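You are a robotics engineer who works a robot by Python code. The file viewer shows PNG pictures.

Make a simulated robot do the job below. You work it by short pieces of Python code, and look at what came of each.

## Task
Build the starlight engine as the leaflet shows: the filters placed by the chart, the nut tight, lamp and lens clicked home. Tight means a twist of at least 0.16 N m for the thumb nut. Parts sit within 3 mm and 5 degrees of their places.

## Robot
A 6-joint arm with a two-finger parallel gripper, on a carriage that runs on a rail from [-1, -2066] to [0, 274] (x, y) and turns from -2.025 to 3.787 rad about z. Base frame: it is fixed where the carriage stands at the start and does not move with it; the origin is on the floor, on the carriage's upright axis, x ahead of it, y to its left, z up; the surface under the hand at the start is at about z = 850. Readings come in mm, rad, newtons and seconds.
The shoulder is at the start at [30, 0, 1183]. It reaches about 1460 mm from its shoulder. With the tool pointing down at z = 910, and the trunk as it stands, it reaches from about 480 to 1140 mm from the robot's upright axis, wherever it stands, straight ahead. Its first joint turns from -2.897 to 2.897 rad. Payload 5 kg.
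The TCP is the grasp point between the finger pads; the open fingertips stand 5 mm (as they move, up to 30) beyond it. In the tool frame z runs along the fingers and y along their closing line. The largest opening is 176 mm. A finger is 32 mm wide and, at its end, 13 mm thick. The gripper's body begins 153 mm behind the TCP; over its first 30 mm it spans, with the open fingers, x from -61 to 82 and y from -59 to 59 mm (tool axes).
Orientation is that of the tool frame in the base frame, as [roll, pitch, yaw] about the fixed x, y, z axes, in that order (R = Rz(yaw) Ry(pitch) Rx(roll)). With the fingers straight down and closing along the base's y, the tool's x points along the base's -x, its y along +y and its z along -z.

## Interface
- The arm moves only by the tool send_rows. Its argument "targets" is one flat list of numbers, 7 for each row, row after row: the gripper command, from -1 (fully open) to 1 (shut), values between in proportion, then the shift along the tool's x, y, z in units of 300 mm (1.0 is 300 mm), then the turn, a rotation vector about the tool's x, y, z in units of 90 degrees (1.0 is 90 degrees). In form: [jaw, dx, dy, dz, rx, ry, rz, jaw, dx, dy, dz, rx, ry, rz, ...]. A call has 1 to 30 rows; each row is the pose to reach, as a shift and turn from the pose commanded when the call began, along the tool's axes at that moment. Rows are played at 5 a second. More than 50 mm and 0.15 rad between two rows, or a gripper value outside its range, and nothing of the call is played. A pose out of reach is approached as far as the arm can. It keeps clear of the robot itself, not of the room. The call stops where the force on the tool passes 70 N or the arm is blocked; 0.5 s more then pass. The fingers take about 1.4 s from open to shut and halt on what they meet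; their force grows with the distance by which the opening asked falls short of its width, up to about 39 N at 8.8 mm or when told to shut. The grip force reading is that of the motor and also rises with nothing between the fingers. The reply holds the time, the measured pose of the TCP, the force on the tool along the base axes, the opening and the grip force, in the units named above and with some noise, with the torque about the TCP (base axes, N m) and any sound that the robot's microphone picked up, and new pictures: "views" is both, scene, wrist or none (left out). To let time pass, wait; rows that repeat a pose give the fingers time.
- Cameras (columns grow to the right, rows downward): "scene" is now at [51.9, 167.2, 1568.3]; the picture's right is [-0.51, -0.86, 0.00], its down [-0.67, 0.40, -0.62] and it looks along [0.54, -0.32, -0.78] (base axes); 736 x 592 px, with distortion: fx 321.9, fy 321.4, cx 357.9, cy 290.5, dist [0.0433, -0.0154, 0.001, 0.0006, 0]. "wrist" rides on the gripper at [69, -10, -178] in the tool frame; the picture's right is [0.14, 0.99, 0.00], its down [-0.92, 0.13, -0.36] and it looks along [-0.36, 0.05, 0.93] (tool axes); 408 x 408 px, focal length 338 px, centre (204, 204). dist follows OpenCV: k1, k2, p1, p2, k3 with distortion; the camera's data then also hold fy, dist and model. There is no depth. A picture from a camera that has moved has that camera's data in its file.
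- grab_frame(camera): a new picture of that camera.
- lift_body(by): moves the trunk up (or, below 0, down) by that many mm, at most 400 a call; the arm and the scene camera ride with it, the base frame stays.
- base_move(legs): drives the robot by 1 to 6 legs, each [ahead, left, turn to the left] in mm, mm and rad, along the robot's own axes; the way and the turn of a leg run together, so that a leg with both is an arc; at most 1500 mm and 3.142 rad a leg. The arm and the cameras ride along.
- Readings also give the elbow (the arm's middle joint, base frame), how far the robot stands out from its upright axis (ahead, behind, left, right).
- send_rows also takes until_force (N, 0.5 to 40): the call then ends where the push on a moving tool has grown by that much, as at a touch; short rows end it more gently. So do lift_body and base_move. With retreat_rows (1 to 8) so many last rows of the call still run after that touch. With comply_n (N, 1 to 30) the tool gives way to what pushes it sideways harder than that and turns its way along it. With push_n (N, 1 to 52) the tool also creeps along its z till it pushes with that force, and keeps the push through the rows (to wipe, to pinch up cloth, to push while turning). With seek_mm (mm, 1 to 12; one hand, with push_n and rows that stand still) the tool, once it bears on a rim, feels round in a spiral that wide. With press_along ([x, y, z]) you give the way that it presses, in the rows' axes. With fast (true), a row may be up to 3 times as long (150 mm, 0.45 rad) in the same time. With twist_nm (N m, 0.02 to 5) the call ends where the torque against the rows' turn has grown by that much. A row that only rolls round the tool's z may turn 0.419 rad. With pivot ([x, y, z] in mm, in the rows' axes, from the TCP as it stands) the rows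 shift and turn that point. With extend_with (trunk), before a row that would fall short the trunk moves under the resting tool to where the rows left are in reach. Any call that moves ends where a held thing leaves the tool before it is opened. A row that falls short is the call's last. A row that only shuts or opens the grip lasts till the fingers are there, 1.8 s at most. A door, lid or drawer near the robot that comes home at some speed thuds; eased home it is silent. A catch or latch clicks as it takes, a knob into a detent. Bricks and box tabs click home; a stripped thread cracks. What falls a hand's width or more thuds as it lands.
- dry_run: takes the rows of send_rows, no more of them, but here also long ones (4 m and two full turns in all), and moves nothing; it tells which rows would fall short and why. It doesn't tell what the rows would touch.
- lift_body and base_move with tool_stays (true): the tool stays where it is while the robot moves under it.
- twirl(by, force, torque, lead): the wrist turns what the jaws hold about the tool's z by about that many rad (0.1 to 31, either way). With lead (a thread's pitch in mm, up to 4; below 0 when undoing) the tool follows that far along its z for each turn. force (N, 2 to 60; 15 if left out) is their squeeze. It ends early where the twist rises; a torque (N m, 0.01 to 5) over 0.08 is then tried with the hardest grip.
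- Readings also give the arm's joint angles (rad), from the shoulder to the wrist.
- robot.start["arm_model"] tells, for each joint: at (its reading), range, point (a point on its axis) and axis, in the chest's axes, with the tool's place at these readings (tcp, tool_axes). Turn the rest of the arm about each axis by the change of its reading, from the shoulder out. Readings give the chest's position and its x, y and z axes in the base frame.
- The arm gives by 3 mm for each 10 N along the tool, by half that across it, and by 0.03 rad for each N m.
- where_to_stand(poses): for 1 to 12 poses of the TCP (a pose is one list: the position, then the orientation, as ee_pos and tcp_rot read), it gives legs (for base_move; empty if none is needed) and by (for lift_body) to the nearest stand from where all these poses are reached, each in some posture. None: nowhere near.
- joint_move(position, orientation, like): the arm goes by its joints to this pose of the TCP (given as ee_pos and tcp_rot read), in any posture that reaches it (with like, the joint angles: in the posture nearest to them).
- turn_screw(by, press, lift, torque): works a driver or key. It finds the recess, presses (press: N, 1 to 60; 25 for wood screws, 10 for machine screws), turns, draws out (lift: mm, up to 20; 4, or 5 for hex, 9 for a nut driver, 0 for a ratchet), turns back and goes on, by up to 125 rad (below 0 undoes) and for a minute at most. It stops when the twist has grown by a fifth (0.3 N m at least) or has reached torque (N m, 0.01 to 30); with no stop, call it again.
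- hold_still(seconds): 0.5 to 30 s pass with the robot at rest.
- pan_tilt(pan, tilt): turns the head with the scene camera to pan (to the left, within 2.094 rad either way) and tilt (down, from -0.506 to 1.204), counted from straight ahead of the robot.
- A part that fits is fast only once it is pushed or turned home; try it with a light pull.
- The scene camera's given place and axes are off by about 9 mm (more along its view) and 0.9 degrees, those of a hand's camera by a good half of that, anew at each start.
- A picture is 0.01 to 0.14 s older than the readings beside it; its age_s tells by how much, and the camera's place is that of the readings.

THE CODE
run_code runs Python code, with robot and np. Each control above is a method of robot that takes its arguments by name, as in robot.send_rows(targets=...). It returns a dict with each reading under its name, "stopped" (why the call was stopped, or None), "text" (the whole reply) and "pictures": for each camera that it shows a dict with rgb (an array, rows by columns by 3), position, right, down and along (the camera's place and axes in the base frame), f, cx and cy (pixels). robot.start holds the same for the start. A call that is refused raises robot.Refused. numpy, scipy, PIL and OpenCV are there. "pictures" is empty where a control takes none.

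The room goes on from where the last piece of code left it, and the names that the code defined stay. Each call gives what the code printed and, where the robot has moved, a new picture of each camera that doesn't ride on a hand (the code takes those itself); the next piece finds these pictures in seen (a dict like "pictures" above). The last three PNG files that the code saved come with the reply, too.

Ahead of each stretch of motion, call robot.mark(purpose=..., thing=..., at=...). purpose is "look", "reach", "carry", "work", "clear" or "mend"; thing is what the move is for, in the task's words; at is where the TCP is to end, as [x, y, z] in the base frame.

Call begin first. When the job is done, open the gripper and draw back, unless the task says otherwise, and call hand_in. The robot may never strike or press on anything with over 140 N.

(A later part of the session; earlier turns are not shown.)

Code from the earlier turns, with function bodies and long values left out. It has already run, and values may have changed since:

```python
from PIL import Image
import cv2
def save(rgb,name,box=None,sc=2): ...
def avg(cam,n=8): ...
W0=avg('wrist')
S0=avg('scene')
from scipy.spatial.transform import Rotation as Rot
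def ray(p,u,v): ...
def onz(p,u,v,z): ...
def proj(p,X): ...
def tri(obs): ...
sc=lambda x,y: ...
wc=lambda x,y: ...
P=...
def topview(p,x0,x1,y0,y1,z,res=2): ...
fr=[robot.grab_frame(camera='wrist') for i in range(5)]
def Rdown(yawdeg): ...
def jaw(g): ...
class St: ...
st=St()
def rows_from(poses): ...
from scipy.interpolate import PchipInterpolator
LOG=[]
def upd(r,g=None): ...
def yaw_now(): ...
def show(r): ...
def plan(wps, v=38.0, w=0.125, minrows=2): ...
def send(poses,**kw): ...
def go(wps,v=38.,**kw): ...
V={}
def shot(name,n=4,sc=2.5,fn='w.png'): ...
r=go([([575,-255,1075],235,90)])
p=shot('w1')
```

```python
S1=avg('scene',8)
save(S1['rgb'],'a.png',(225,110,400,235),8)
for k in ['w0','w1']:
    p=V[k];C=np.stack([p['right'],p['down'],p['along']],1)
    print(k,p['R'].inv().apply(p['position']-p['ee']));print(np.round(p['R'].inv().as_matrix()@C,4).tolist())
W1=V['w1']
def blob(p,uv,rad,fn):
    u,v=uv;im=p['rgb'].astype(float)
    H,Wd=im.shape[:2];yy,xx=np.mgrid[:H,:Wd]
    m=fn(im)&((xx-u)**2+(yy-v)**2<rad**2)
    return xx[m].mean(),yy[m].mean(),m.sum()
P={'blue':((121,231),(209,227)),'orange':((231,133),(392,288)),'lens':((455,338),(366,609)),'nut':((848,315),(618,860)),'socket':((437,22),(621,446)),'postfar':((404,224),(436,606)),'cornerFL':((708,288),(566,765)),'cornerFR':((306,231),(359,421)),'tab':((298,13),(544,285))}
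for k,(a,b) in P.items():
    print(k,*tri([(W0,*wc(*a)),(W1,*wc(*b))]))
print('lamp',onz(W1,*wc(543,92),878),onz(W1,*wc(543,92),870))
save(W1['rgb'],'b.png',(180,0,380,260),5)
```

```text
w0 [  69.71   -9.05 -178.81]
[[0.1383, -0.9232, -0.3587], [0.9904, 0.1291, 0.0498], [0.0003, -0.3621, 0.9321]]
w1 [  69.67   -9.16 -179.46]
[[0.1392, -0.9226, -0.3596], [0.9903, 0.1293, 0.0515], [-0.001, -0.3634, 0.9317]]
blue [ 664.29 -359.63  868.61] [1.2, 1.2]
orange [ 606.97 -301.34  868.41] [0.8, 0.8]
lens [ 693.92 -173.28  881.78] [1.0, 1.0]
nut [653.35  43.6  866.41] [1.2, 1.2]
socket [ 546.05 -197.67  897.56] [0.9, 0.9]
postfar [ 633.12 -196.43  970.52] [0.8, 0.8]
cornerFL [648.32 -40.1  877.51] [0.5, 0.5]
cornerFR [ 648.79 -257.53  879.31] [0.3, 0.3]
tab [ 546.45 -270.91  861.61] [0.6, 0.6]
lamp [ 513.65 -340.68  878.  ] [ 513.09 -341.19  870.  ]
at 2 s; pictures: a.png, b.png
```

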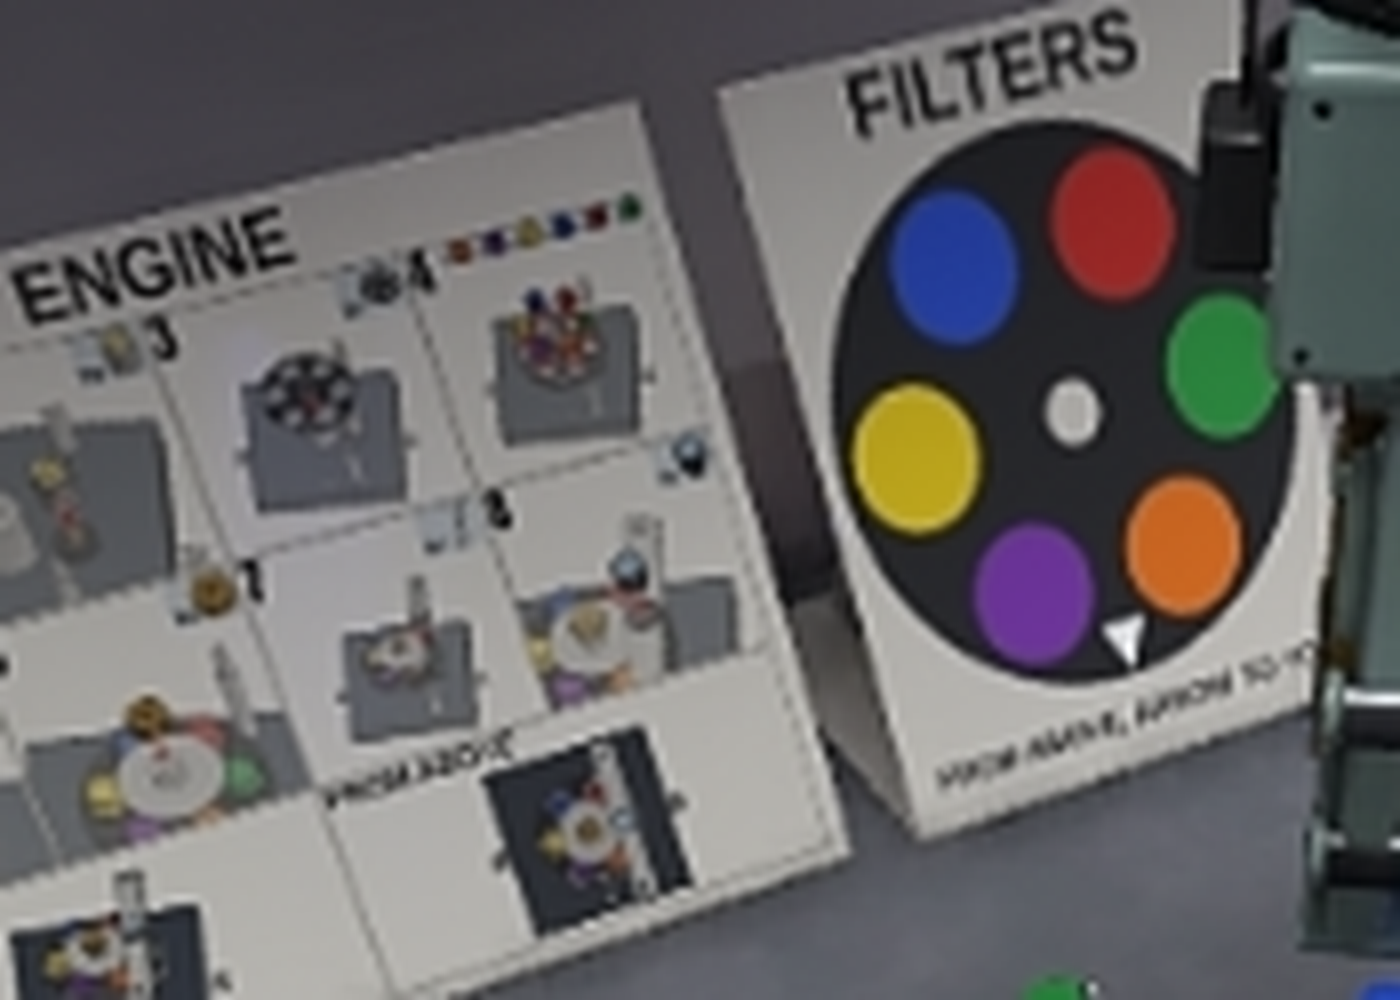

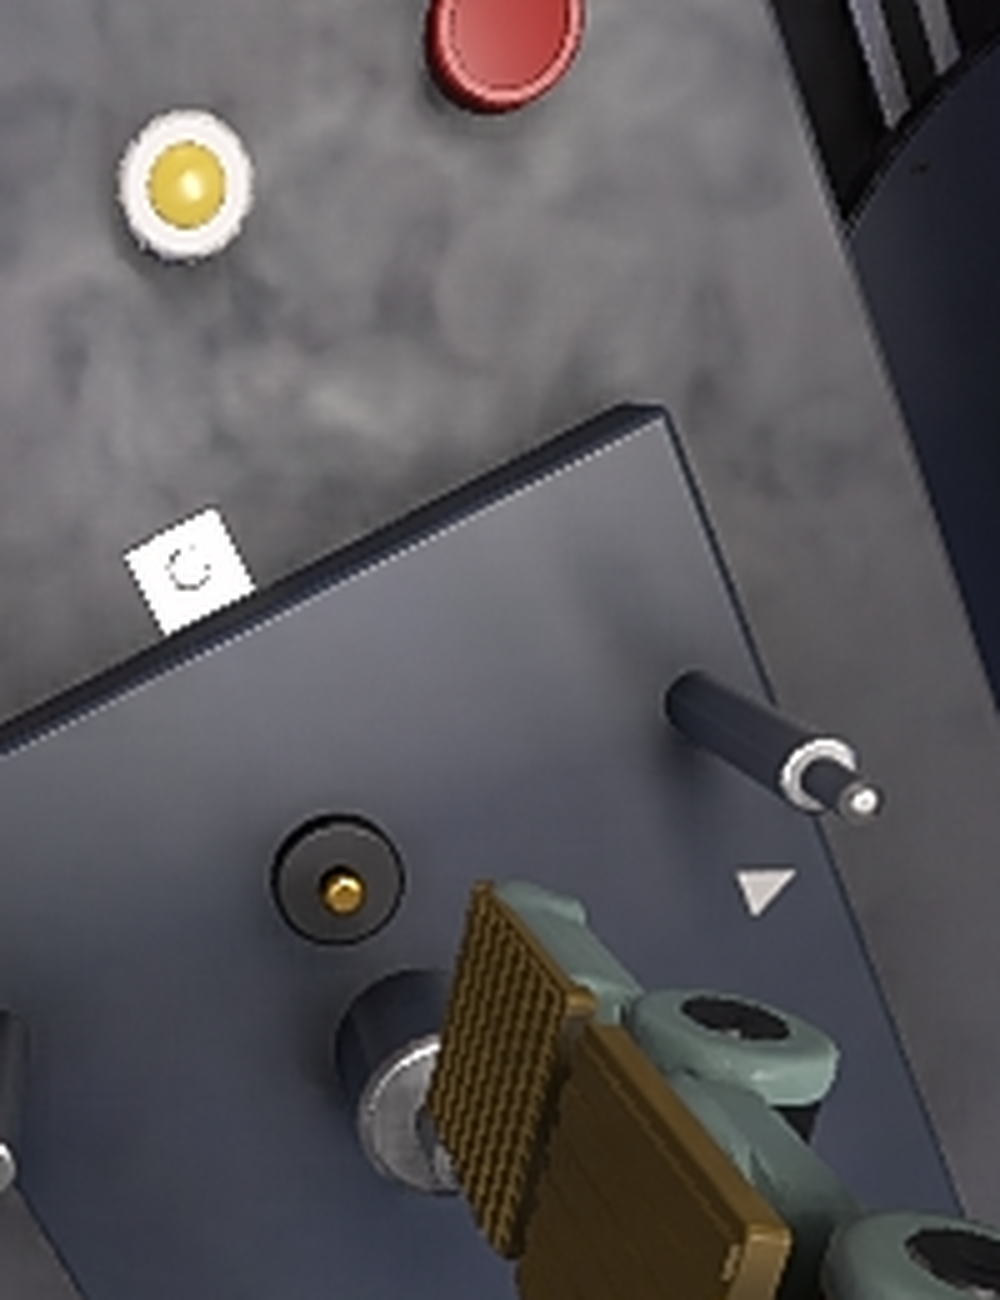

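```python
r=go([([513,-338,975],270,52)])
p=shot('w2')
print(p['position'],st.R.inv().apply(p['position']-st.p))
```

```text
t 4.2 pos [513.0, -339.9, 975.9] rot [3.139, 0.003, -1.565] yaw 270.3 F [0.2, -0.2, 0.0] T [0.01, 0.07, 0.0] gap 51.7 gf 0.0 stop None
   > joints allow a turn about the tool's z of: [5.061, -0.698]
[ 524.1 -407.9 1152.8] [  67.53  -10.25 -177.13]
at 4 s; pictures: scene, w.png
```

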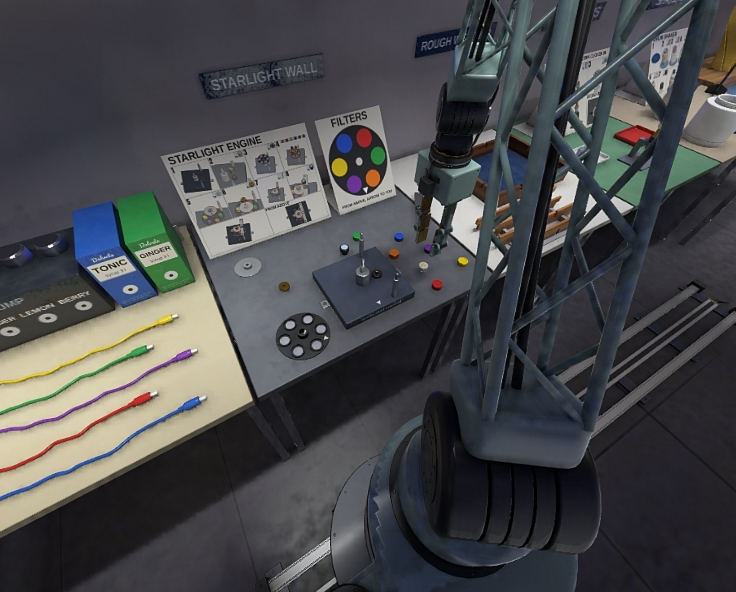

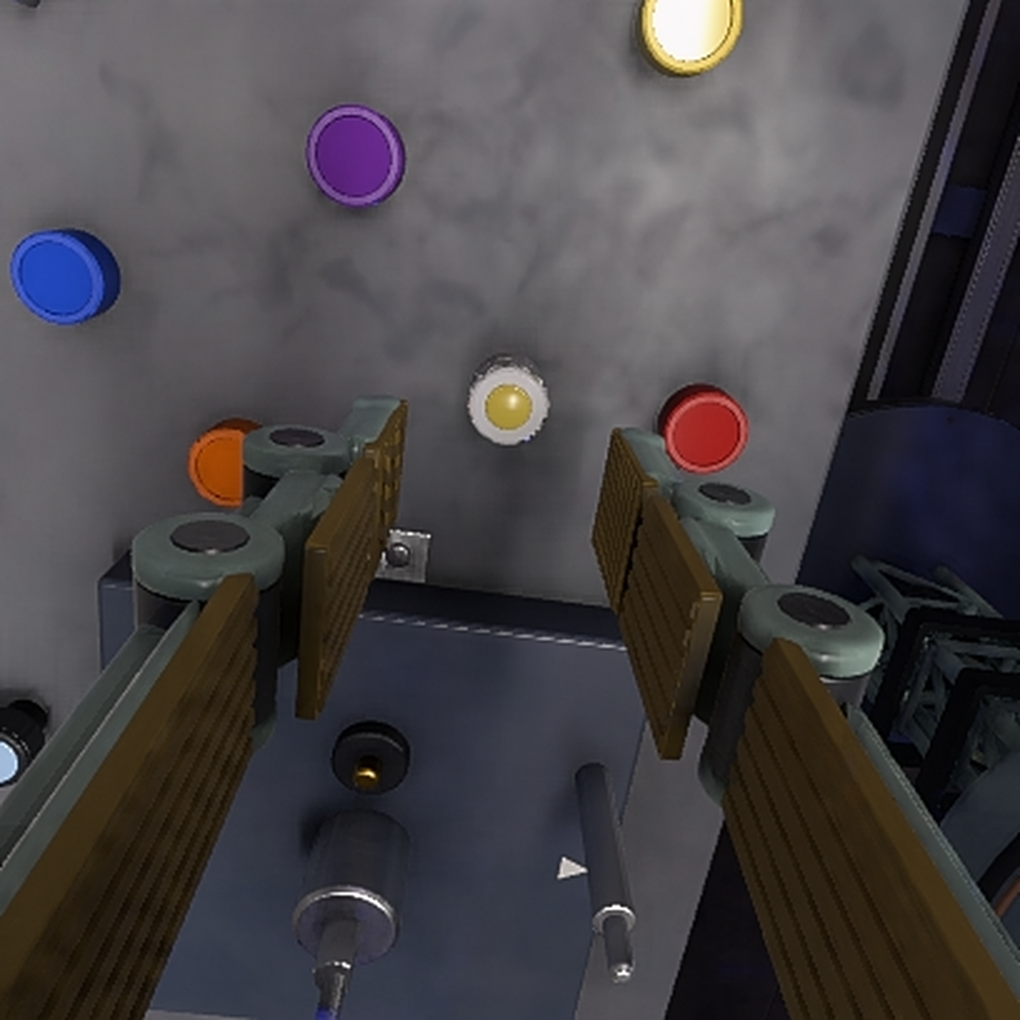

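```python
for i in range(3):
    p=robot.grab_frame(camera='wrist')['pictures']['wrist'];print(p['position'],np.round(p['right'],4).tolist(),np.round(p['along'],4).tolist(),p['age_s'])
print(V['w2']['position'])
print({k:v for k,v in seen['scene'].items() if k!='rgb'})
W2=V['w2']
def tiles(items,fn='t.png',half=16,sc=10,cols=5):
    from PIL import ImageDraw
    n=len(items);rows=(n+cols-1)//cols;S=2*half*sc
    out=Image.new('RGB',(cols*S,rows*S))
    d=ImageDraw.Draw(out)
    for i,(p,u,v,lab) in enumerate(items):
        M=np.array([[1/sc,0,u-(S/2-.5)/sc],[0,1/sc,v-(S/2-.5)/sc]])
        t=cv2.warpAffine(p['rgb'],M,(S,S),flags=cv2.INTER_CUBIC|cv2.WARP_INVERSE_MAP)
        x0,y0=(i%cols)*S,(i//cols)*S
        out.paste(Image.fromarray(t),(x0,y0))
        c=S/2
        for a,b in [((c-12,c),(c-4,c)),((c+4,c),(c+12,c)),((c,c-12),(c,c-4)),((c,c+4),(c,c+12))]:
            d.line([(x0+a[0],y0+a[1]),(x0+b[0],y0+b[1])],fill=(0,255,255),width=1)
        d.text((x0+3,y0+3),'%s %.1f %.1f'%(lab,u,v),fill=(255,255,0))
    out.save(fn)
tiles([(W0,*wc(112,391),'L0'),(W0,*wc(117,524),'L0b'),(W0,*wc(891,495),'R0'),(W0,*wc(853,614),'R0b'),(W0,*wc(708,288),'FL'),
       (W1,*wc(329,394),'L1'),(W1,*wc(326,510),'L1b'),(W1,*wc(690,441),'R1'),(W1,*wc(665,548),'R1b'),(W1,*wc(566,765),'FL'),
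       (W2,*wc(407,402),'L2'),(W2,*wc(400,510),'L2b'),(W2,*wc(613,429),'R2'),(W2,*wc(592,535),'R2b'),(W2,*wc(99,582),'FR')],half=14,sc=10)
```

```text
[ 524.1 -407.9 1152.8] [-0.9897, -0.1433, 0.002] [-0.0543, 0.362, -0.9305] 0.027
[ 524.1 -407.9 1152.8] [-0.9897, -0.1433, 0.002] [-0.0543, 0.362, -0.9305] 0.027
[ 524.1 -407.9 1152.8] [-0.9897, -0.1433, 0.002] [-0.0543, 0.362, -0.9305] 0.027
[ 524.1 -407.9 1152.8]
{'position': array([  52.1,  167.4, 1568.3]), 'right': array([-0.51, -0.86,  0.  ]), 'down': array([-0.67,  0.4 , -0.62]), 'along': array([ 0.54, -0.32, -0.78]), 'f': 321.9, 'cx': 357.9, 'cy': 290.5, 'fy': 321.4, 'dist': array([ 0.04, -0.02,  0.  ,  0.  ,  0.  ]), 'model': 'radial', 'age_s': 0.036}
at 4 s; pictures: t.png
```

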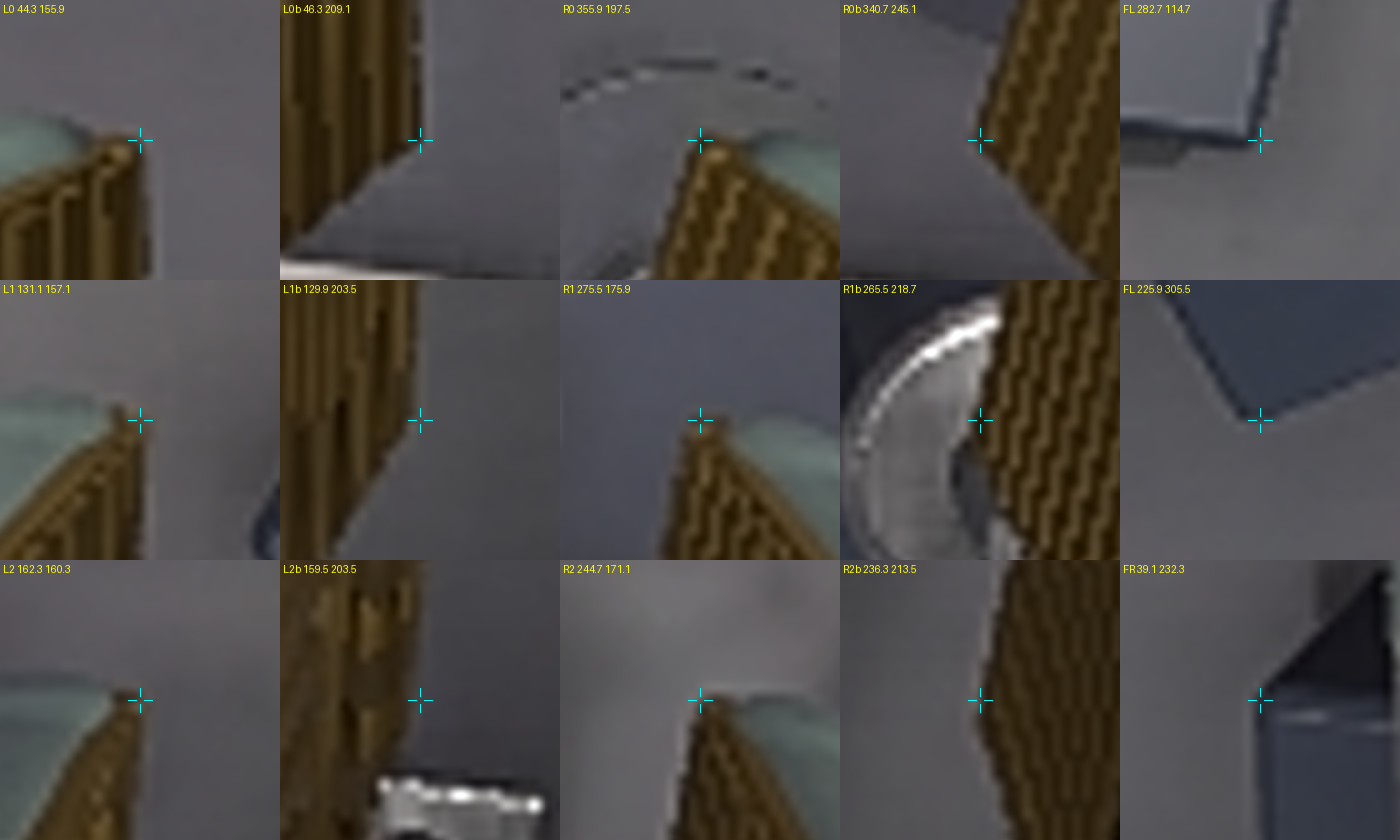

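```python
from scipy.ndimage import map_coordinates, gaussian_filter1d
from scipy.optimize import least_squares
from PIL import ImageDraw
def circ(p,c,r,z,tol=2.0,arc=None,it=3,sign=0):
    im=p['rgb'].astype(float);c=np.array(c[:2],float)
    th=np.radians(np.arange(0,360,5.)) if arc is None else np.radians(np.concatenate([np.arange(a,b,4.) for a,b in arc]))
    for k in range(it):
        rs=np.arange(r-tol,r+tol+1e-6,0.1)
        X=np.stack([c[0]+np.outer(np.cos(th),rs),c[1]+np.outer(np.sin(th),rs),np.full((len(th),len(rs)),z)],-1)
        uv=proj(p,X.reshape(-1,3))-0.5*0
        ok=((uv>1)&(uv<np.array(im.shape[1::-1])-2)).all(1).reshape(X.shape[:2]).all(1)
        prof=np.stack([map_coordinates(im[...,ch],[uv[:,1],uv[:,0]],order=3,mode='nearest').reshape(X.shape[:2]) for ch in range(3)],-1)
        gr=gaussian_filter1d(prof,2.5,axis=1,order=1,mode='nearest')
        g=np.linalg.norm(gr,axis=-1) if sign==0 else sign*gr.sum(-1)
        j=g.argmax(1);ok&=(j>0)&(j<len(rs)-1)
        pts=X[np.arange(len(th)),j][ok][:,:2]
        if len(pts)<8: return None
        s=least_squares(lambda q:np.linalg.norm(pts-q[:2],axis=1)-q[2],[*c,r],loss='cauchy',f_scale=0.25)
        c,r=s.x[:2],s.x[2];tol=max(0.9,tol*0.7)
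    return dict(c=np.array([*c,z]),r=r,uv=proj(p,[*c,z])[0],med=float(np.median(np.abs(s.fun))),n=len(pts),pts=pts,p=p)
def showfits(F,fn='t.png',S=280,cols=5,span=None):
    n=len(F);rows=(n+cols-1)//cols
    out=Image.new('RGB',(min(n,cols)*S,rows*S));d=ImageDraw.Draw(out)
    for i,(lab,f) in enumerate(F):
        if f is None: continue
        h=span or max(f['r']*1.5,8);c=f['c'];res=S/(2*h)
        t=topview(f['p'],c[0]-h,c[0]+h,c[1]-h,c[1]+h,c[2],res)[:S,:S]
        x0,y0=(i%cols)*S,(i//cols)*S;out.paste(Image.fromarray(t),(x0,y0))
        for a in np.radians(np.arange(0,360,12)):
            x=x0+S/2-f['r']*np.sin(a)*res;y=y0+S/2-f['r']*np.cos(a)*res
            d.ellipse([x-1,y-1,x+1,y+1],fill=(0,255,255))
        d.line([x0+S/2-4,y0+S/2,x0+S/2+4,y0+S/2],fill=(255,0,0));d.line([x0+S/2,y0+S/2-4,x0+S/2,y0+S/2+4],fill=(255,0,0))
        d.text((x0+3,y0+3),'%s %.1f %.1f r%.1f m%.2f'%(lab,c[0],c[1],f['r'],f['med']),fill=(255,255,0))
    out.save(fn)
def fit(vn,xy,r,z,**kw):
    p=V[vn];return circ(p,onz(p,*wc(*xy),z),r,z,**kw)
FT={}
for vn,nm,xy,r,z,kw in [
 ('w0','blue',(120,231),12.7,866,dict(sign=1,tol=1.5)),('w1','blue',(209,227),12.7,866,dict(sign=1,tol=1.5)),('w2','blue',(57,276),12.7,866,dict(sign=1,tol=1.5)),
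 ('w0','orange',(231,133),12.7,866,dict(sign=1,tol=1.5)),('w1','orange',(392,288),12.7,866,dict(sign=1,tol=1.5)),('w2','orange',(232,465),12.7,866,dict(sign=1,tol=1.5,arc=[(-80,100)])),
 ('w1','red',(703,14),12.7,866,dict(sign=1,tol=1.5)),('w2','red',(704,432),12.7,866,dict(sign=1,tol=1.5)),
 ('w0','purple',(8,22),12.7,866,dict(sign=1,tol=1.5)),('w1','purple',(332,-2),12.7,866,dict(sign=1,tol=1.5)),('w2','purple',(354,156),12.7,866,dict(sign=1,tol=1.5)),
 ('w1','lamp',(543,92),13.5,880,dict(sign=-1,tol=1.5)),('w2','lamp',(508,405),13.5,880,dict(sign=-1,tol=1.5)),
 ('w0','lens',(455,338),11.5,880,dict(sign=-1,tol=1.5)),('w1','lens',(366,609),11.5,880,dict(sign=-1,tol=1.5)),
 ('w0','green',(329,385),12.7,866,dict(sign=1,tol=1.5)),('w2','yellow',(691,20),12.7,866,dict(sign=-1,tol=1.5)),
 ('w0','sock',(438,22),14,885,dict(sign=-1,tol=1.5)),('w1','sock',(619,441),14,885,dict(sign=1,tol=1.5)),('w2','sock',(371,761),14,885,dict(sign=1,tol=1.5))]:
    FT[vn,nm]=fit(vn,xy,r,z,**kw)
showfits([(a+b,f) for (a,b),f in FT.items()])
```

```text
at 4 s; pictures: t.png
```

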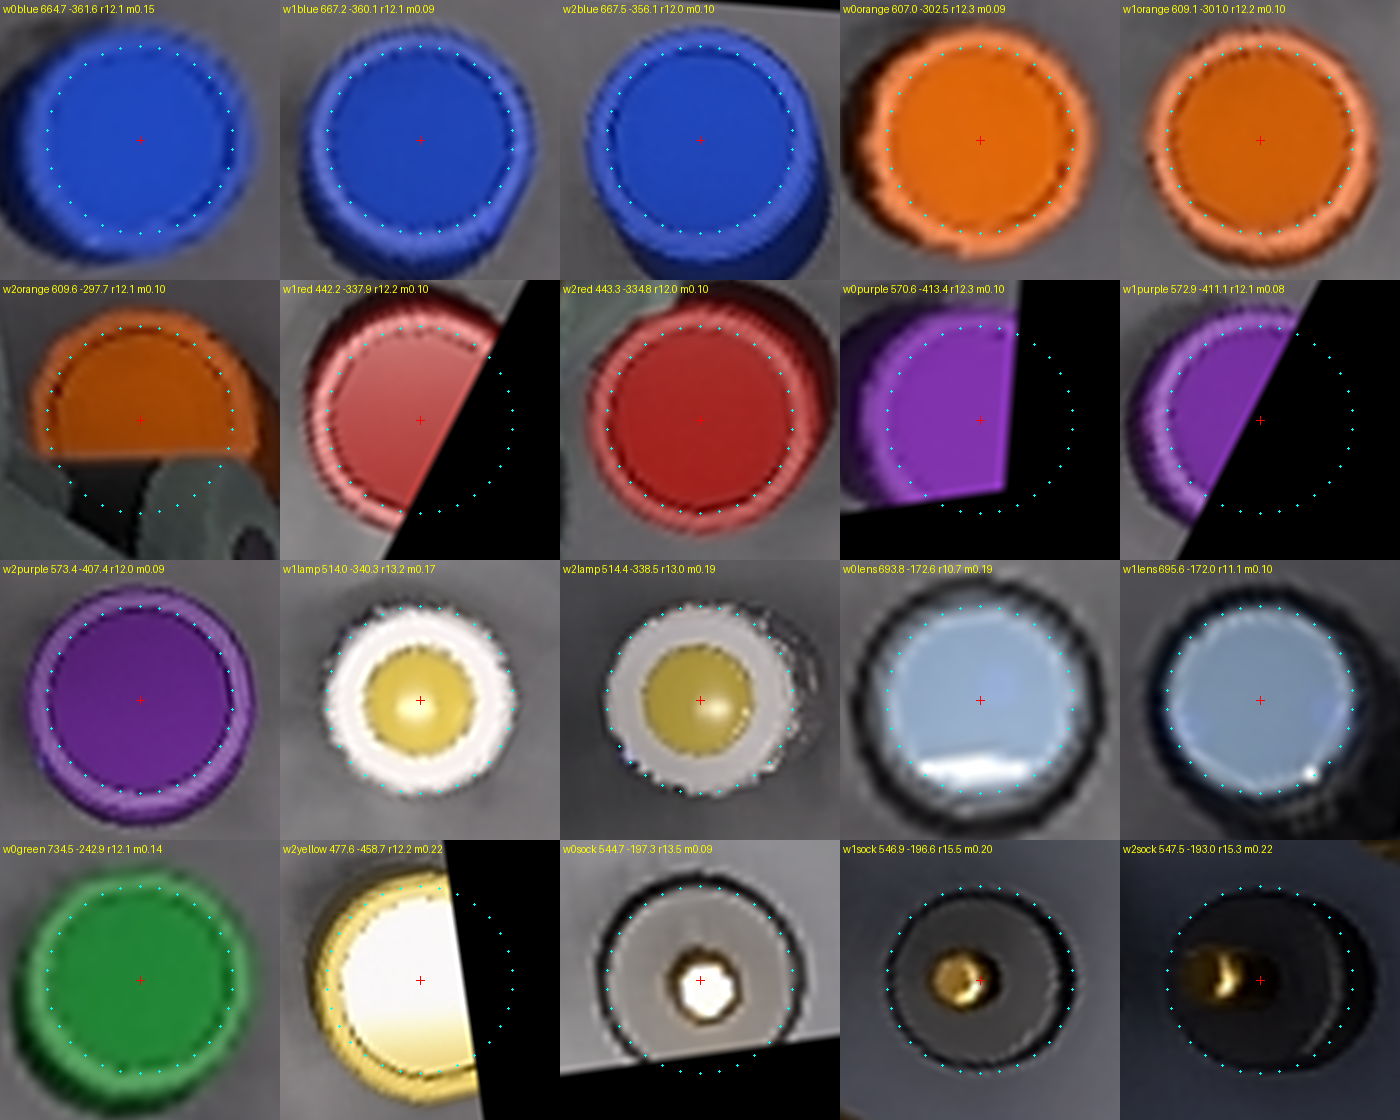

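```python
M0=np.array([69.3,-9.6,-178.4])
def Cmat(p): 
    C=np.stack([p['right'],p['down'],p['along']],1); return Rot.from_matrix(C)
RC0=Rot.concatenate([V[k]['R'].inv()*Cmat(V[k]) for k in V]).mean()
print(np.round(RC0.as_matrix(),4).tolist())
OBS=[] # view,name,u,v,sigma
for (vn,nm),f in FT.items():
    if nm in('sock',): continue
    sg=0.25 if f['n']>50 else 0.5
    if nm=='lens': sg=0.6
    OBS.append((vn,nm,*f['uv'],sg))
OBS+=[('w0','FL',282.0,114.9,.6),('w1','FL',225.3,305.7,.6),('w0','FR',*wc(306,231),.8),('w1','FR',*wc(359,421),.8),('w2','FR',39.1,232.5,.8)]
OBS+=[('w0','pin',*wc(437,21.5),.5),('w1','pin',*wc(621,446),.5),('w2','pin',*wc(365.5,776),.7),('w0','postfar',*wc(404,224),.6),('w1','postfar',*wc(436,606),.6),('w1','postnear',*wc(881,400),.6),('w2','postnear',*wc(622,972),.6),
      ('w1','arrow',*wc(831.5,443),.6),('w2','arrow',*wc(568,868),.6),('w0','nut',*wc(848,315),.6),('w1','nut',*wc(618,860),.6)]
PAD=[(176.1,[(44.3,155.9),(46.5,209.5),(355.3,197.6),(340.5,245.1)]),(89.6,[(131.1,156.5),(129.5,203.8),(274.6,175.9),(265.0,219.5)]),(51.7,[(162.5,160.0),(158.8,205),(244.7,171.1),(236.0,214.3)])]
def corr(p,x,dx=None):
    C=Cmat(p);pos=p['position']+C.apply(x[:3]);C2=C*Rot.from_rotvec(x[3:6])
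    if dx is not None: pos=pos+dx[:3];C2=Rot.from_rotvec(dx[3:])*C2
    m=C2.as_matrix();q=dict(p);q.update(position=pos,right=m[:,0],down=m[:,1],along=m[:,2]);return q
def toolcam(x):
    m=RC0.as_matrix();return corr(dict(position=M0,right=m[:,0],down=m[:,1],along=m[:,2],f=337.7,cx=204.,cy=204.),x)
def BA(OBS,extra=None,verbose=True):
    names=[n for n in dict.fromkeys(o[1] for o in OBS) if sum(o[1]==n for o in OBS)>1]
    O=[o for o in OBS if o[1] in names];views=list(dict.fromkeys(o[0] for o in O))
    X0=np.array([tri([(V[o[0]],o[2],o[3]) for o in O if o[1]==n])[0] for n in names])
    nv=len(views);npad=len(PAD)
    def unpack(x): return x[:6],x[6:6+6*nv].reshape(nv,6),x[6+6*nv:6+6*nv+3*len(names)].reshape(-1,3),x[6+6*nv+3*len(names):]
    def res(x,rep=False):
        c,dv,X,pd=unpack(x);cams={v:corr(V[v],c,dv[i]) for i,v in enumerate(views)};R=[]
        for o in O:
            e=proj(cams[o[0]],X[names.index(o[1])])[0]-o[2:4];R+=list(e/o[4])
            if rep and np.abs(e).max()>2*o[4]: print('  res',o[:2],e)
        tc=toolcam(c)
        for i,(g,uv) in enumerate(PAD):
            h=g/2+pd[1];Pp=np.array([[pd[0],-h,pd[2+i]],[-pd[0],-h,pd[2+i]],[pd[0],h,pd[2+i]],[-pd[0],h,pd[2+i]]])
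            e=proj(tc,Pp)-np.array(uv);R+=list(e.ravel()/0.7)
            if rep: print('  pad',g,e.ravel())
        R+=[(pd[0]-15.5)/1.5,pd[1]/0.4,(pd[2]-5)/0.7]
        zf=[X[names.index(n),2] for n in names if n in('blue','orange','red','purple','green','yellow')]
        R+=list((np.array(zf)-np.mean(zf))/0.15)
        if extra: R+=list(extra(dict(zip(names,X))))
        R+=list(c[:3]/3.5)+list(c[3:]/0.007)+list((dv[:,:3]/0.35).ravel())+list((dv[:,3:]/0.0007).ravel())
        return np.array(R)
    x0=np.concatenate([np.zeros(6+6*nv),X0.ravel(),[16,0],np.full(npad,20.)])
    s=least_squares(res,x0,x_scale='jac',loss='soft_l1',f_scale=2.0)
    c,dv,X,pd=unpack(s.x)
    sd=np.sqrt(np.diag(np.linalg.inv(s.jac.T@s.jac)))
    if verbose:
        res(s.x,True);print('cost',s.cost,'cam',c[:3],np.degrees(c[3:]),'sd',sd[:3],np.degrees(sd[3:6]));print('pad',pd)
        for i,v in enumerate(views):print('  ',v,dv[i,:3],np.degrees(dv[i,3:]))
        for i,n in enumerate(names):print(n,X[i],sd[6+6*nv+3*i:9+6*nv+3*i])
    return c,dict(zip(names,X)),dict(zip(views,dv)),pd
CAL,PT,DV,PD=BA(OBS)
```

```text
[[0.1384, -0.9229, -0.3593], [0.9904, 0.1289, 0.0504], [-0.0002, -0.3628, 0.9319]]
  pad 176.1 [ 0.09  0.89 -0.16 -0.59  0.54 -0.27  0.   -0.35]
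  pad 89.6 [ 0.67  0.46 -0.5  -0.45 -0.25 -0.13 -0.56  0.69]
  pad 51.7 [ 0.3  -0.27 -0.29  0.16 -0.31 -0.58  0.07  0.53]
cost 13.039924922348874 cam [ 1.21 -2.12  0.53] [-0.38  0.22  0.23] sd [0.81 0.64 0.99] [0.14 0.2  0.11]
pad [15.6   0.34  4.95 28.46 31.61]
   w0 [-0.1  -0.01 -0.07] [ 0.    0.01 -0.01]
   w1 [ 0.26  0.41 -0.11] [ 0.03 -0.02  0.  ]
   w2 [-0.14 -0.39  0.19] [-0.02  0.    0.01]
blue [ 664.66 -357.41  864.82] [0.56 0.55 2.01]
orange [ 607.18 -298.43  864.8 ] [0.47 0.6  2.  ]
red [ 440.35 -335.08  864.8 ] [0.91 0.68 2.01]
purple [ 570.55 -408.23  864.81] [0.44 0.52 2.02]
lamp [ 511.56 -337.85  873.81] [0.5  0.56 2.01]
lens [ 694.5  -169.11  878.24] [1.07 1.09 2.94]
FL [648.89 -37.08 877.15] [1.03 1.69 3.01]
FR [ 648.49 -254.18  877.73] [0.84 0.93 2.34]
pin [ 545.3  -194.    893.23] [0.62 0.85 1.79]
postfar [ 632.97 -193.43  966.64] [0.68 0.74 1.93]
postnear [ 456.6  -192.76  966.52] [0.76 1.25 1.79]
arrow [ 458.64 -145.39  878.28] [1.17 2.04 2.94]
nut [653.7   48.1  865.53] [1.18 2.35 3.4 ]
at 4 s; pictures: none, as the robot has not moved
```

```python
def settle(p):
    # TCP from the camera's pose (taken after the arm has come to rest)
    R=Cmat(p)*RC0.inv(); return p['position']-R.apply(M0),R
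def shot(name,n=4,sc=2.5,fn='w.png'):
    p=avg('wrist',n); p['ee']=st.p.copy(); p['R']=st.R; p['gap']=st.r['finger_gap']; V[name]=p
    t,R=settle(p);p['tcp']=t;p['Rt']=R
    print(name,'tcp by cam',t,'ee',st.p,'tilt',np.degrees(R.apply([0,0,1])[:2]))
    if fn: save(p['rgb'],fn,sc=sc)
    return p
def cam(name): return corr(V[name],CAL,DV.get(name))
st.p,st.R=settle(V['w2'])
r=go([([511.6,-337.9,889],270,44)],v=25,views='wrist')
pw=r['pictures']['wrist'];print(pw['position'],settle(pw)[0])
p=shot('w3')
```

```text
t 5.6 pos [512.9, -339.5, 889.7] rot [3.141, 0.0, -1.574] yaw 269.8 F [0.0, -0.3, 0.5] T [-0.02, 0.04, -0.02] gap 43.8 gf 0.1 stop None
   > joints allow a turn about the tool's z of: [5.236, -0.873]
[ 521.3 -407.3 1068.9] [ 512.06 -337.82  890.55]
w3 tcp by cam [ 512.06 -337.82  890.55] ee [ 512.9 -339.5  889.7] tilt [-0.02  0.04]
at 6 s; pictures: scene, w.png
```

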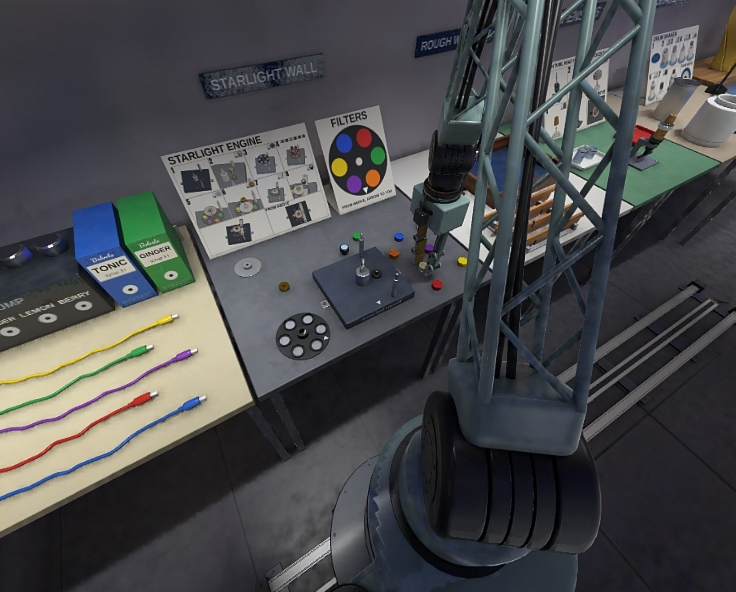

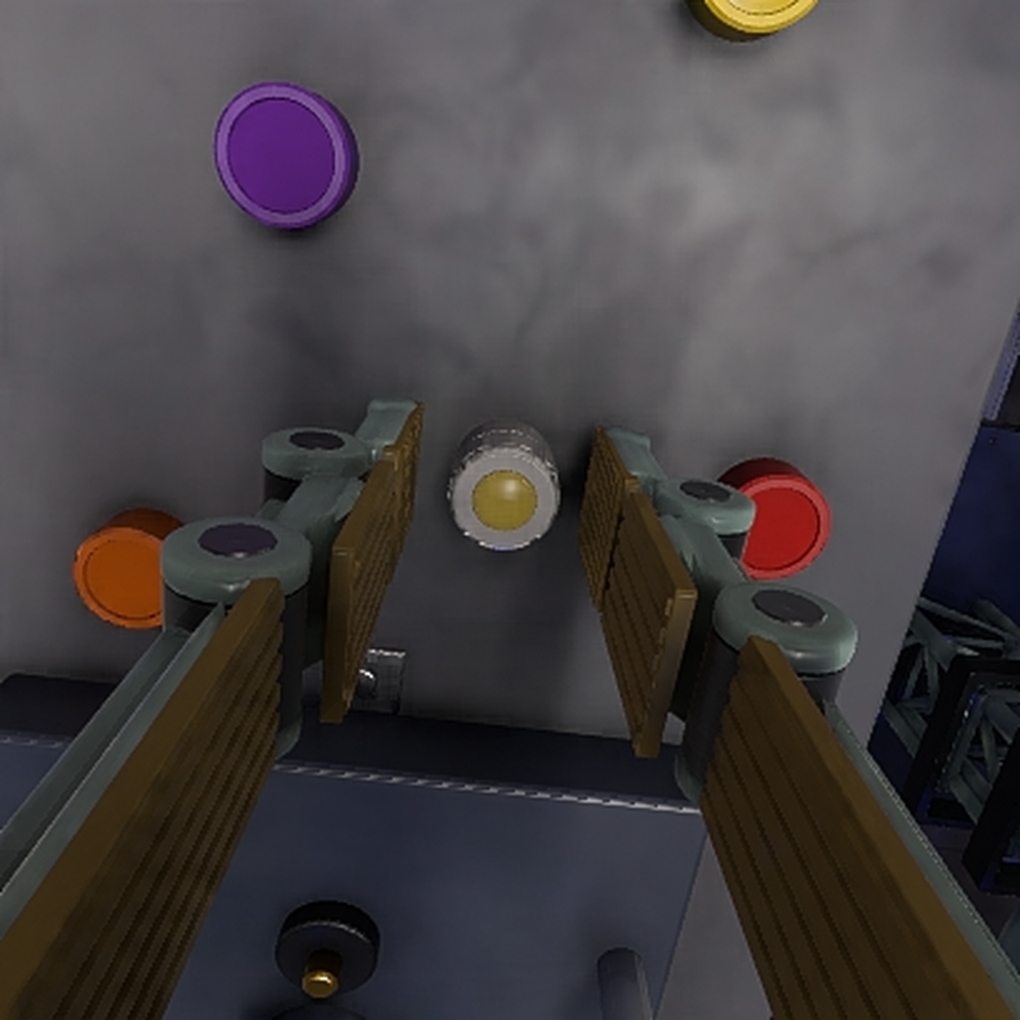

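```python
def addfit(vn,nm,r,z=None,c=None,sg=0.25,add=True,**kw):
    p=cam(vn);c=PT[nm] if c is None else c
    f=circ(p,c,r,c[2] if z is None else z,**kw);FT[vn,nm]=f
    if add and f is not None:
        global OBS
        OBS=[o for o in OBS if o[:2]!=(vn,nm)]+[(vn,nm,*f['uv'],sg if f['n']>50 else 2*sg)]
    return (vn+nm,f)
F=[addfit('w3','purple',12,sign=1,tol=1.2),addfit('w3','orange',12,sign=1,tol=1.2,arc=[(-90,110)]),addfit('w3','red',12,sign=1,tol=1.2,arc=[(70,290)]),addfit('w3','lamp',12.5,sign=-1,tol=1.5)]
OBS.append(('w3','pin',*wc(319,984),0.7))
showfits(F)
CAL,PT,DV,PD=BA(OBS)
save(V['w3']['rgb'],'a.png',(150,150,260,240),10)
save(V['w2']['rgb'],'b.png',(100,280,270,408),7)
```

```text
pad 176.1 [ 0.1   1.1  -0.11 -0.38  0.5  -0.31 -0.04 -0.42]
  pad 89.6 [ 0.65  0.51 -0.49 -0.4  -0.24 -0.17 -0.54  0.63]
  pad 51.7 [ 0.27 -0.25 -0.31  0.17 -0.27 -0.61  0.12  0.48]
cost 20.191143973569798 cam [ 0.97 -2.42  0.36] [-0.45  0.28  0.27] sd [0.65 0.58 0.98] [0.13 0.16 0.1 ]
pad [15.62  0.39  4.96 28.54 31.71]
   w0 [-0.19 -0.01 -0.09] [ 0.01  0.03 -0.01]
   w1 [ 0.3   0.55 -0.1 ] [ 0.04 -0.02 -0.  ]
   w2 [-0.15 -0.11  0.25] [ 0.    0.01 -0.  ]
   w3 [ 0.05 -0.34 -0.04] [-0.02 -0.01  0.01]
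blue [ 664.73 -357.06  864.3 ] [0.46 0.51 1.43]
orange [ 607.09 -298.07  864.23] [0.4  0.52 1.43]
red [ 440.   -334.42  864.27] [0.57 0.58 1.43]
purple [ 570.48 -407.86  864.27] [0.37 0.42 1.44]
lamp [ 511.57 -337.43  874.25] [0.33 0.5  1.48]
lens [ 694.5  -168.74  878.46] [1.04 0.96 2.78]
FL [648.9  -36.8  877.78] [1.   1.51 2.88]
FR [ 648.49 -253.79  877.74] [0.8  0.86 2.03]
pin [ 545.52 -193.88  895.74] [0.5  0.77 1.41]
postfar [ 632.95 -193.18  966.85] [0.66 0.68 1.88]
postnear [ 456.73 -192.59  967.12] [0.66 1.2  1.69]
arrow [ 458.67 -145.03  878.9 ] [0.98 1.91 2.72]
nut [653.72  48.28 866.41] [1.15 2.1  3.23]
at 6 s; pictures: t.png, a.png, b.png
```

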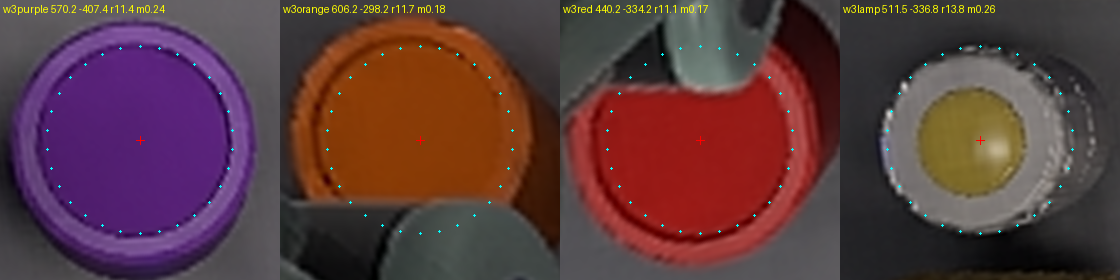

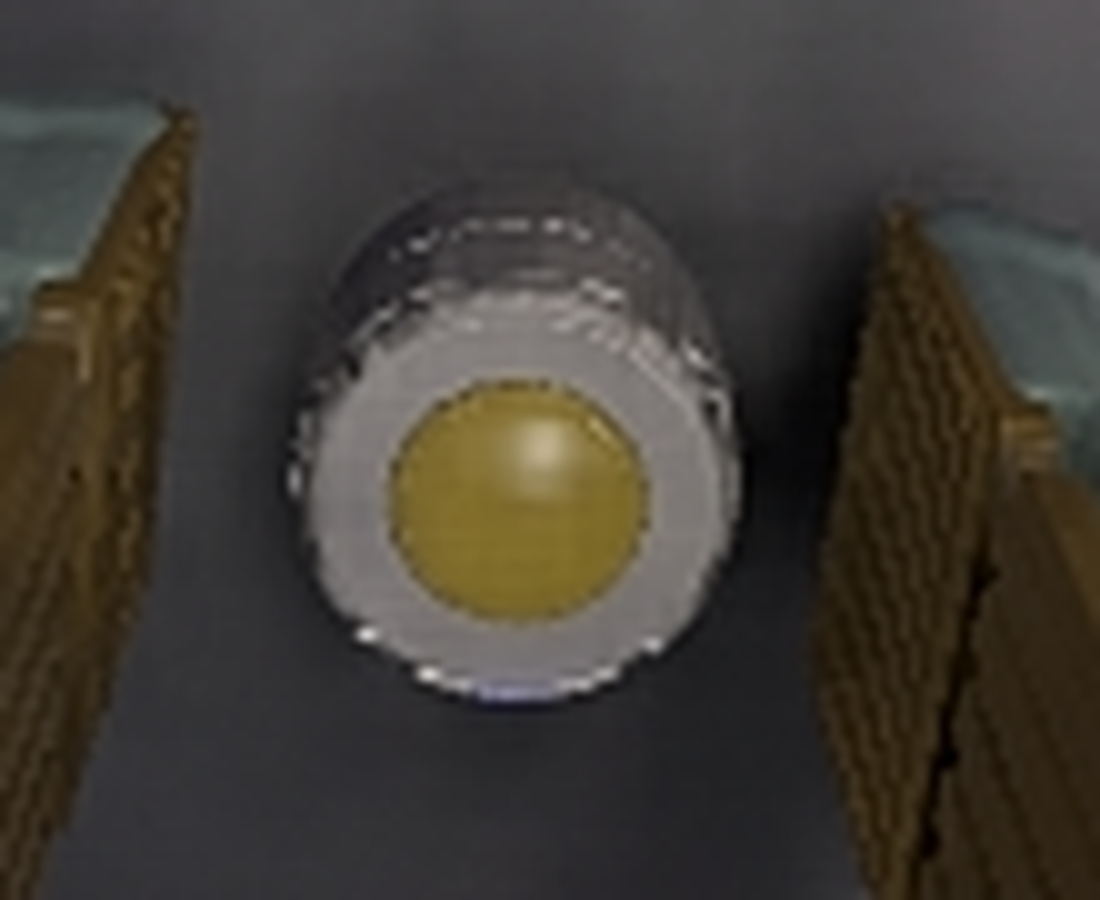

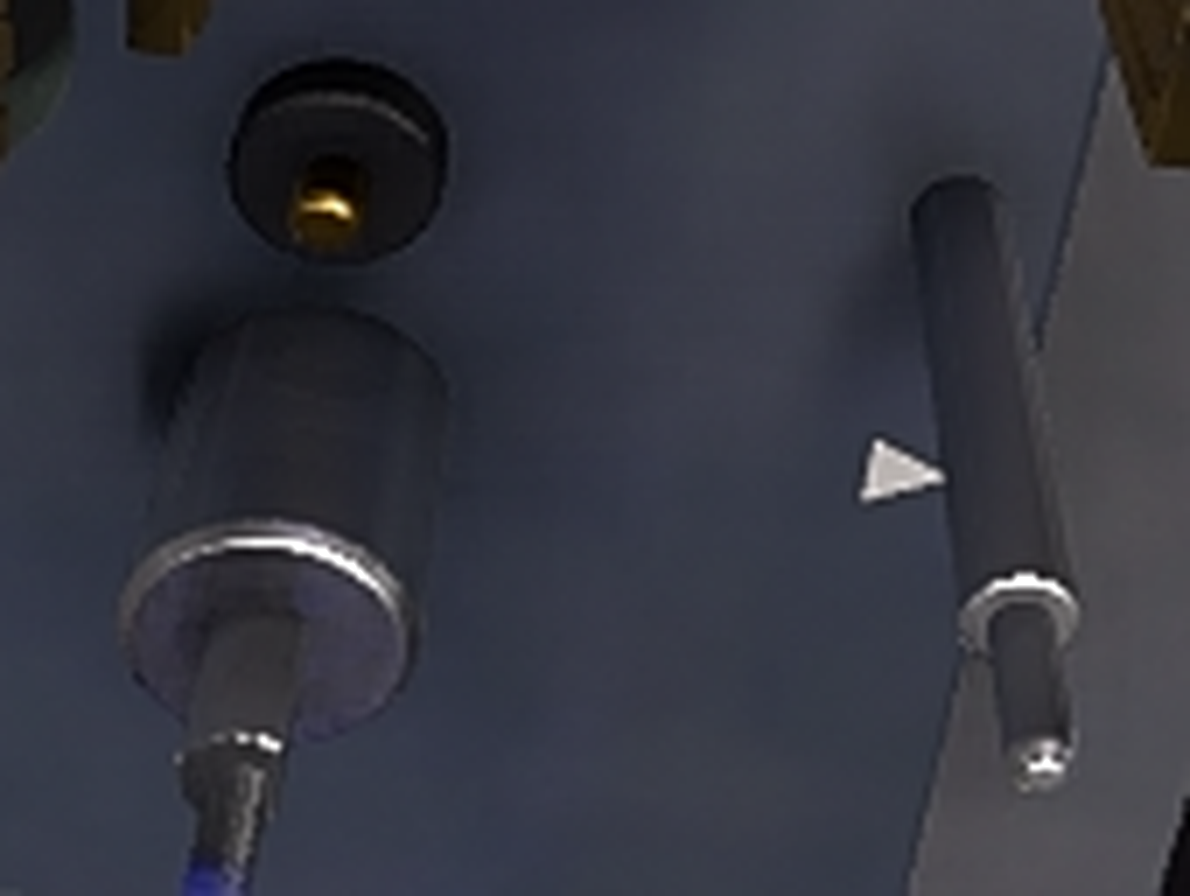

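```python
def addfit(vn,nm,r,z=None,c=None,xy=None,sg=0.25,add=True,**kw):
    global OBS
    p=cam(vn)
    if xy is not None: c=onz(p,*wc(*xy),z)
    c=PT[nm] if c is None else c
    f=circ(p,c,r,c[2] if z is None else z,**kw);FT[vn,nm]=f
    if add and f is not None:
        OBS=[o for o in OBS if o[:2]!=(vn,nm)]+[(vn,nm,*f['uv'],sg if f['n']>50 else 2*sg)]
    return (vn+nm,f)
F=[addfit('w3','purple',12.1,z=864,c=[570.2,-407.0],sign=1,tol=0.8),addfit('w3','orange',12.1,z=864,c=[606.2,-297.4],sign=1,tol=0.8,arc=[(-90,110)]),addfit('w3','red',12.1,z=864,c=[439.8,-333.3],sign=1,tol=0.8,arc=[(70,290)])]
F+=[addfit('w3','lamp',7.7,z=875,xy=(505,501),tol=1.2),addfit('w2','lamp',7.7,z=875,xy=(508,406),tol=1.2),addfit('w1','lamp',7.7,z=875,xy=(543,92),tol=1.2)]
showfits(F,cols=6,S=240)
CAL,PT,DV,PD=BA(OBS)
```

```text
pad 176.1 [ 0.12  1.27 -0.01 -0.25  0.48 -0.32 -0.04 -0.42]
  pad 89.6 [ 0.62  0.56 -0.47 -0.38 -0.25 -0.2  -0.52  0.59]
  pad 51.7 [ 0.21 -0.23 -0.32  0.17 -0.26 -0.64  0.16  0.45]
cost 22.772669947959894 cam [ 1.27 -2.64  0.2 ] [-0.51  0.2   0.29] sd [0.65 0.6  0.99] [0.13 0.16 0.1 ]
pad [15.63  0.44  4.96 28.62 31.8 ]
   w0 [-0.24 -0.01 -0.11] [ 0.01  0.03 -0.01]
   w1 [ 0.24  0.57 -0.11] [ 0.04 -0.02 -0.  ]
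   w2 [-0.18  0.08  0.36] [ 0.01  0.01 -0.01]
   w3 [ 0.18 -0.77 -0.11] [-0.03 -0.02  0.01]
blue [ 664.54 -357.03  865.14] [0.46 0.52 1.45]
orange [ 607.08 -298.12  865.06] [0.4  0.53 1.44]
red [ 440.21 -334.11  865.12] [0.58 0.61 1.44]
purple [ 570.37 -407.64  865.11] [0.37 0.44 1.45]
lens [ 694.49 -168.98  879.2 ] [1.04 0.96 2.78]
FL [649.05 -37.22 878.61] [1.01 1.51 2.9 ]
FR [ 648.44 -253.87  878.58] [0.8  0.87 2.04]
pin [ 545.67 -193.9   895.76] [0.51 0.76 1.4 ]
postfar [ 632.94 -193.28  967.2 ] [0.67 0.69 1.88]
postnear [ 456.97 -192.83  967.9 ] [0.67 1.2  1.71]
arrow [ 459.09 -145.45  880.12] [0.98 1.9  2.74]
nut [653.91  47.57 867.47] [1.15 2.1  3.25]
lamp [ 511.57 -337.11  875.41] [0.33 0.52 1.48]
at 6 s; pictures: t.png
```

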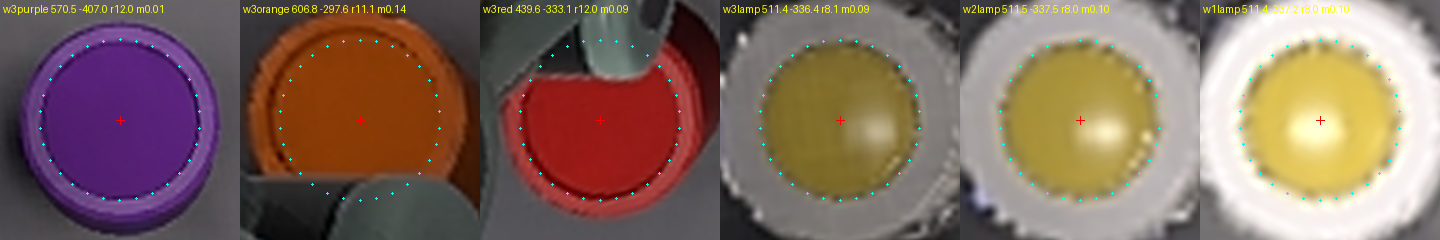

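```python
def best(p):
    t,R=settle(p); return (t+p['ee'])/2,Rot.concatenate([R,p['R']]).mean()
st.p,st.R=best(V['w3'])
G=np.array([511.6,-337.4,888.5])
r=send([(G,Rdown(270),36),(G,Rdown(270),0),(G,Rdown(270),0)])
p=shot('w4',fn='a.png')
```

```text
t 6.7 pos [511.7, -339.8, 887.1] rot [3.141, 0.0, -1.569] yaw 270.1 F [0.2, -0.2, 0.0] T [0.02, -0.01, 0.03] gap 26.6 gf 38.7 stop None
   > mean force: [0.36, -0.05, 0.15]
   > joints allow a turn about the tool's z of: [5.236, -0.873]
w4 tcp by cam [ 512.51 -339.36  888.11] ee [ 511.7 -339.8  887.1] tilt [ 0.05 -0.07]
at 7 s; pictures: scene, a.png
```

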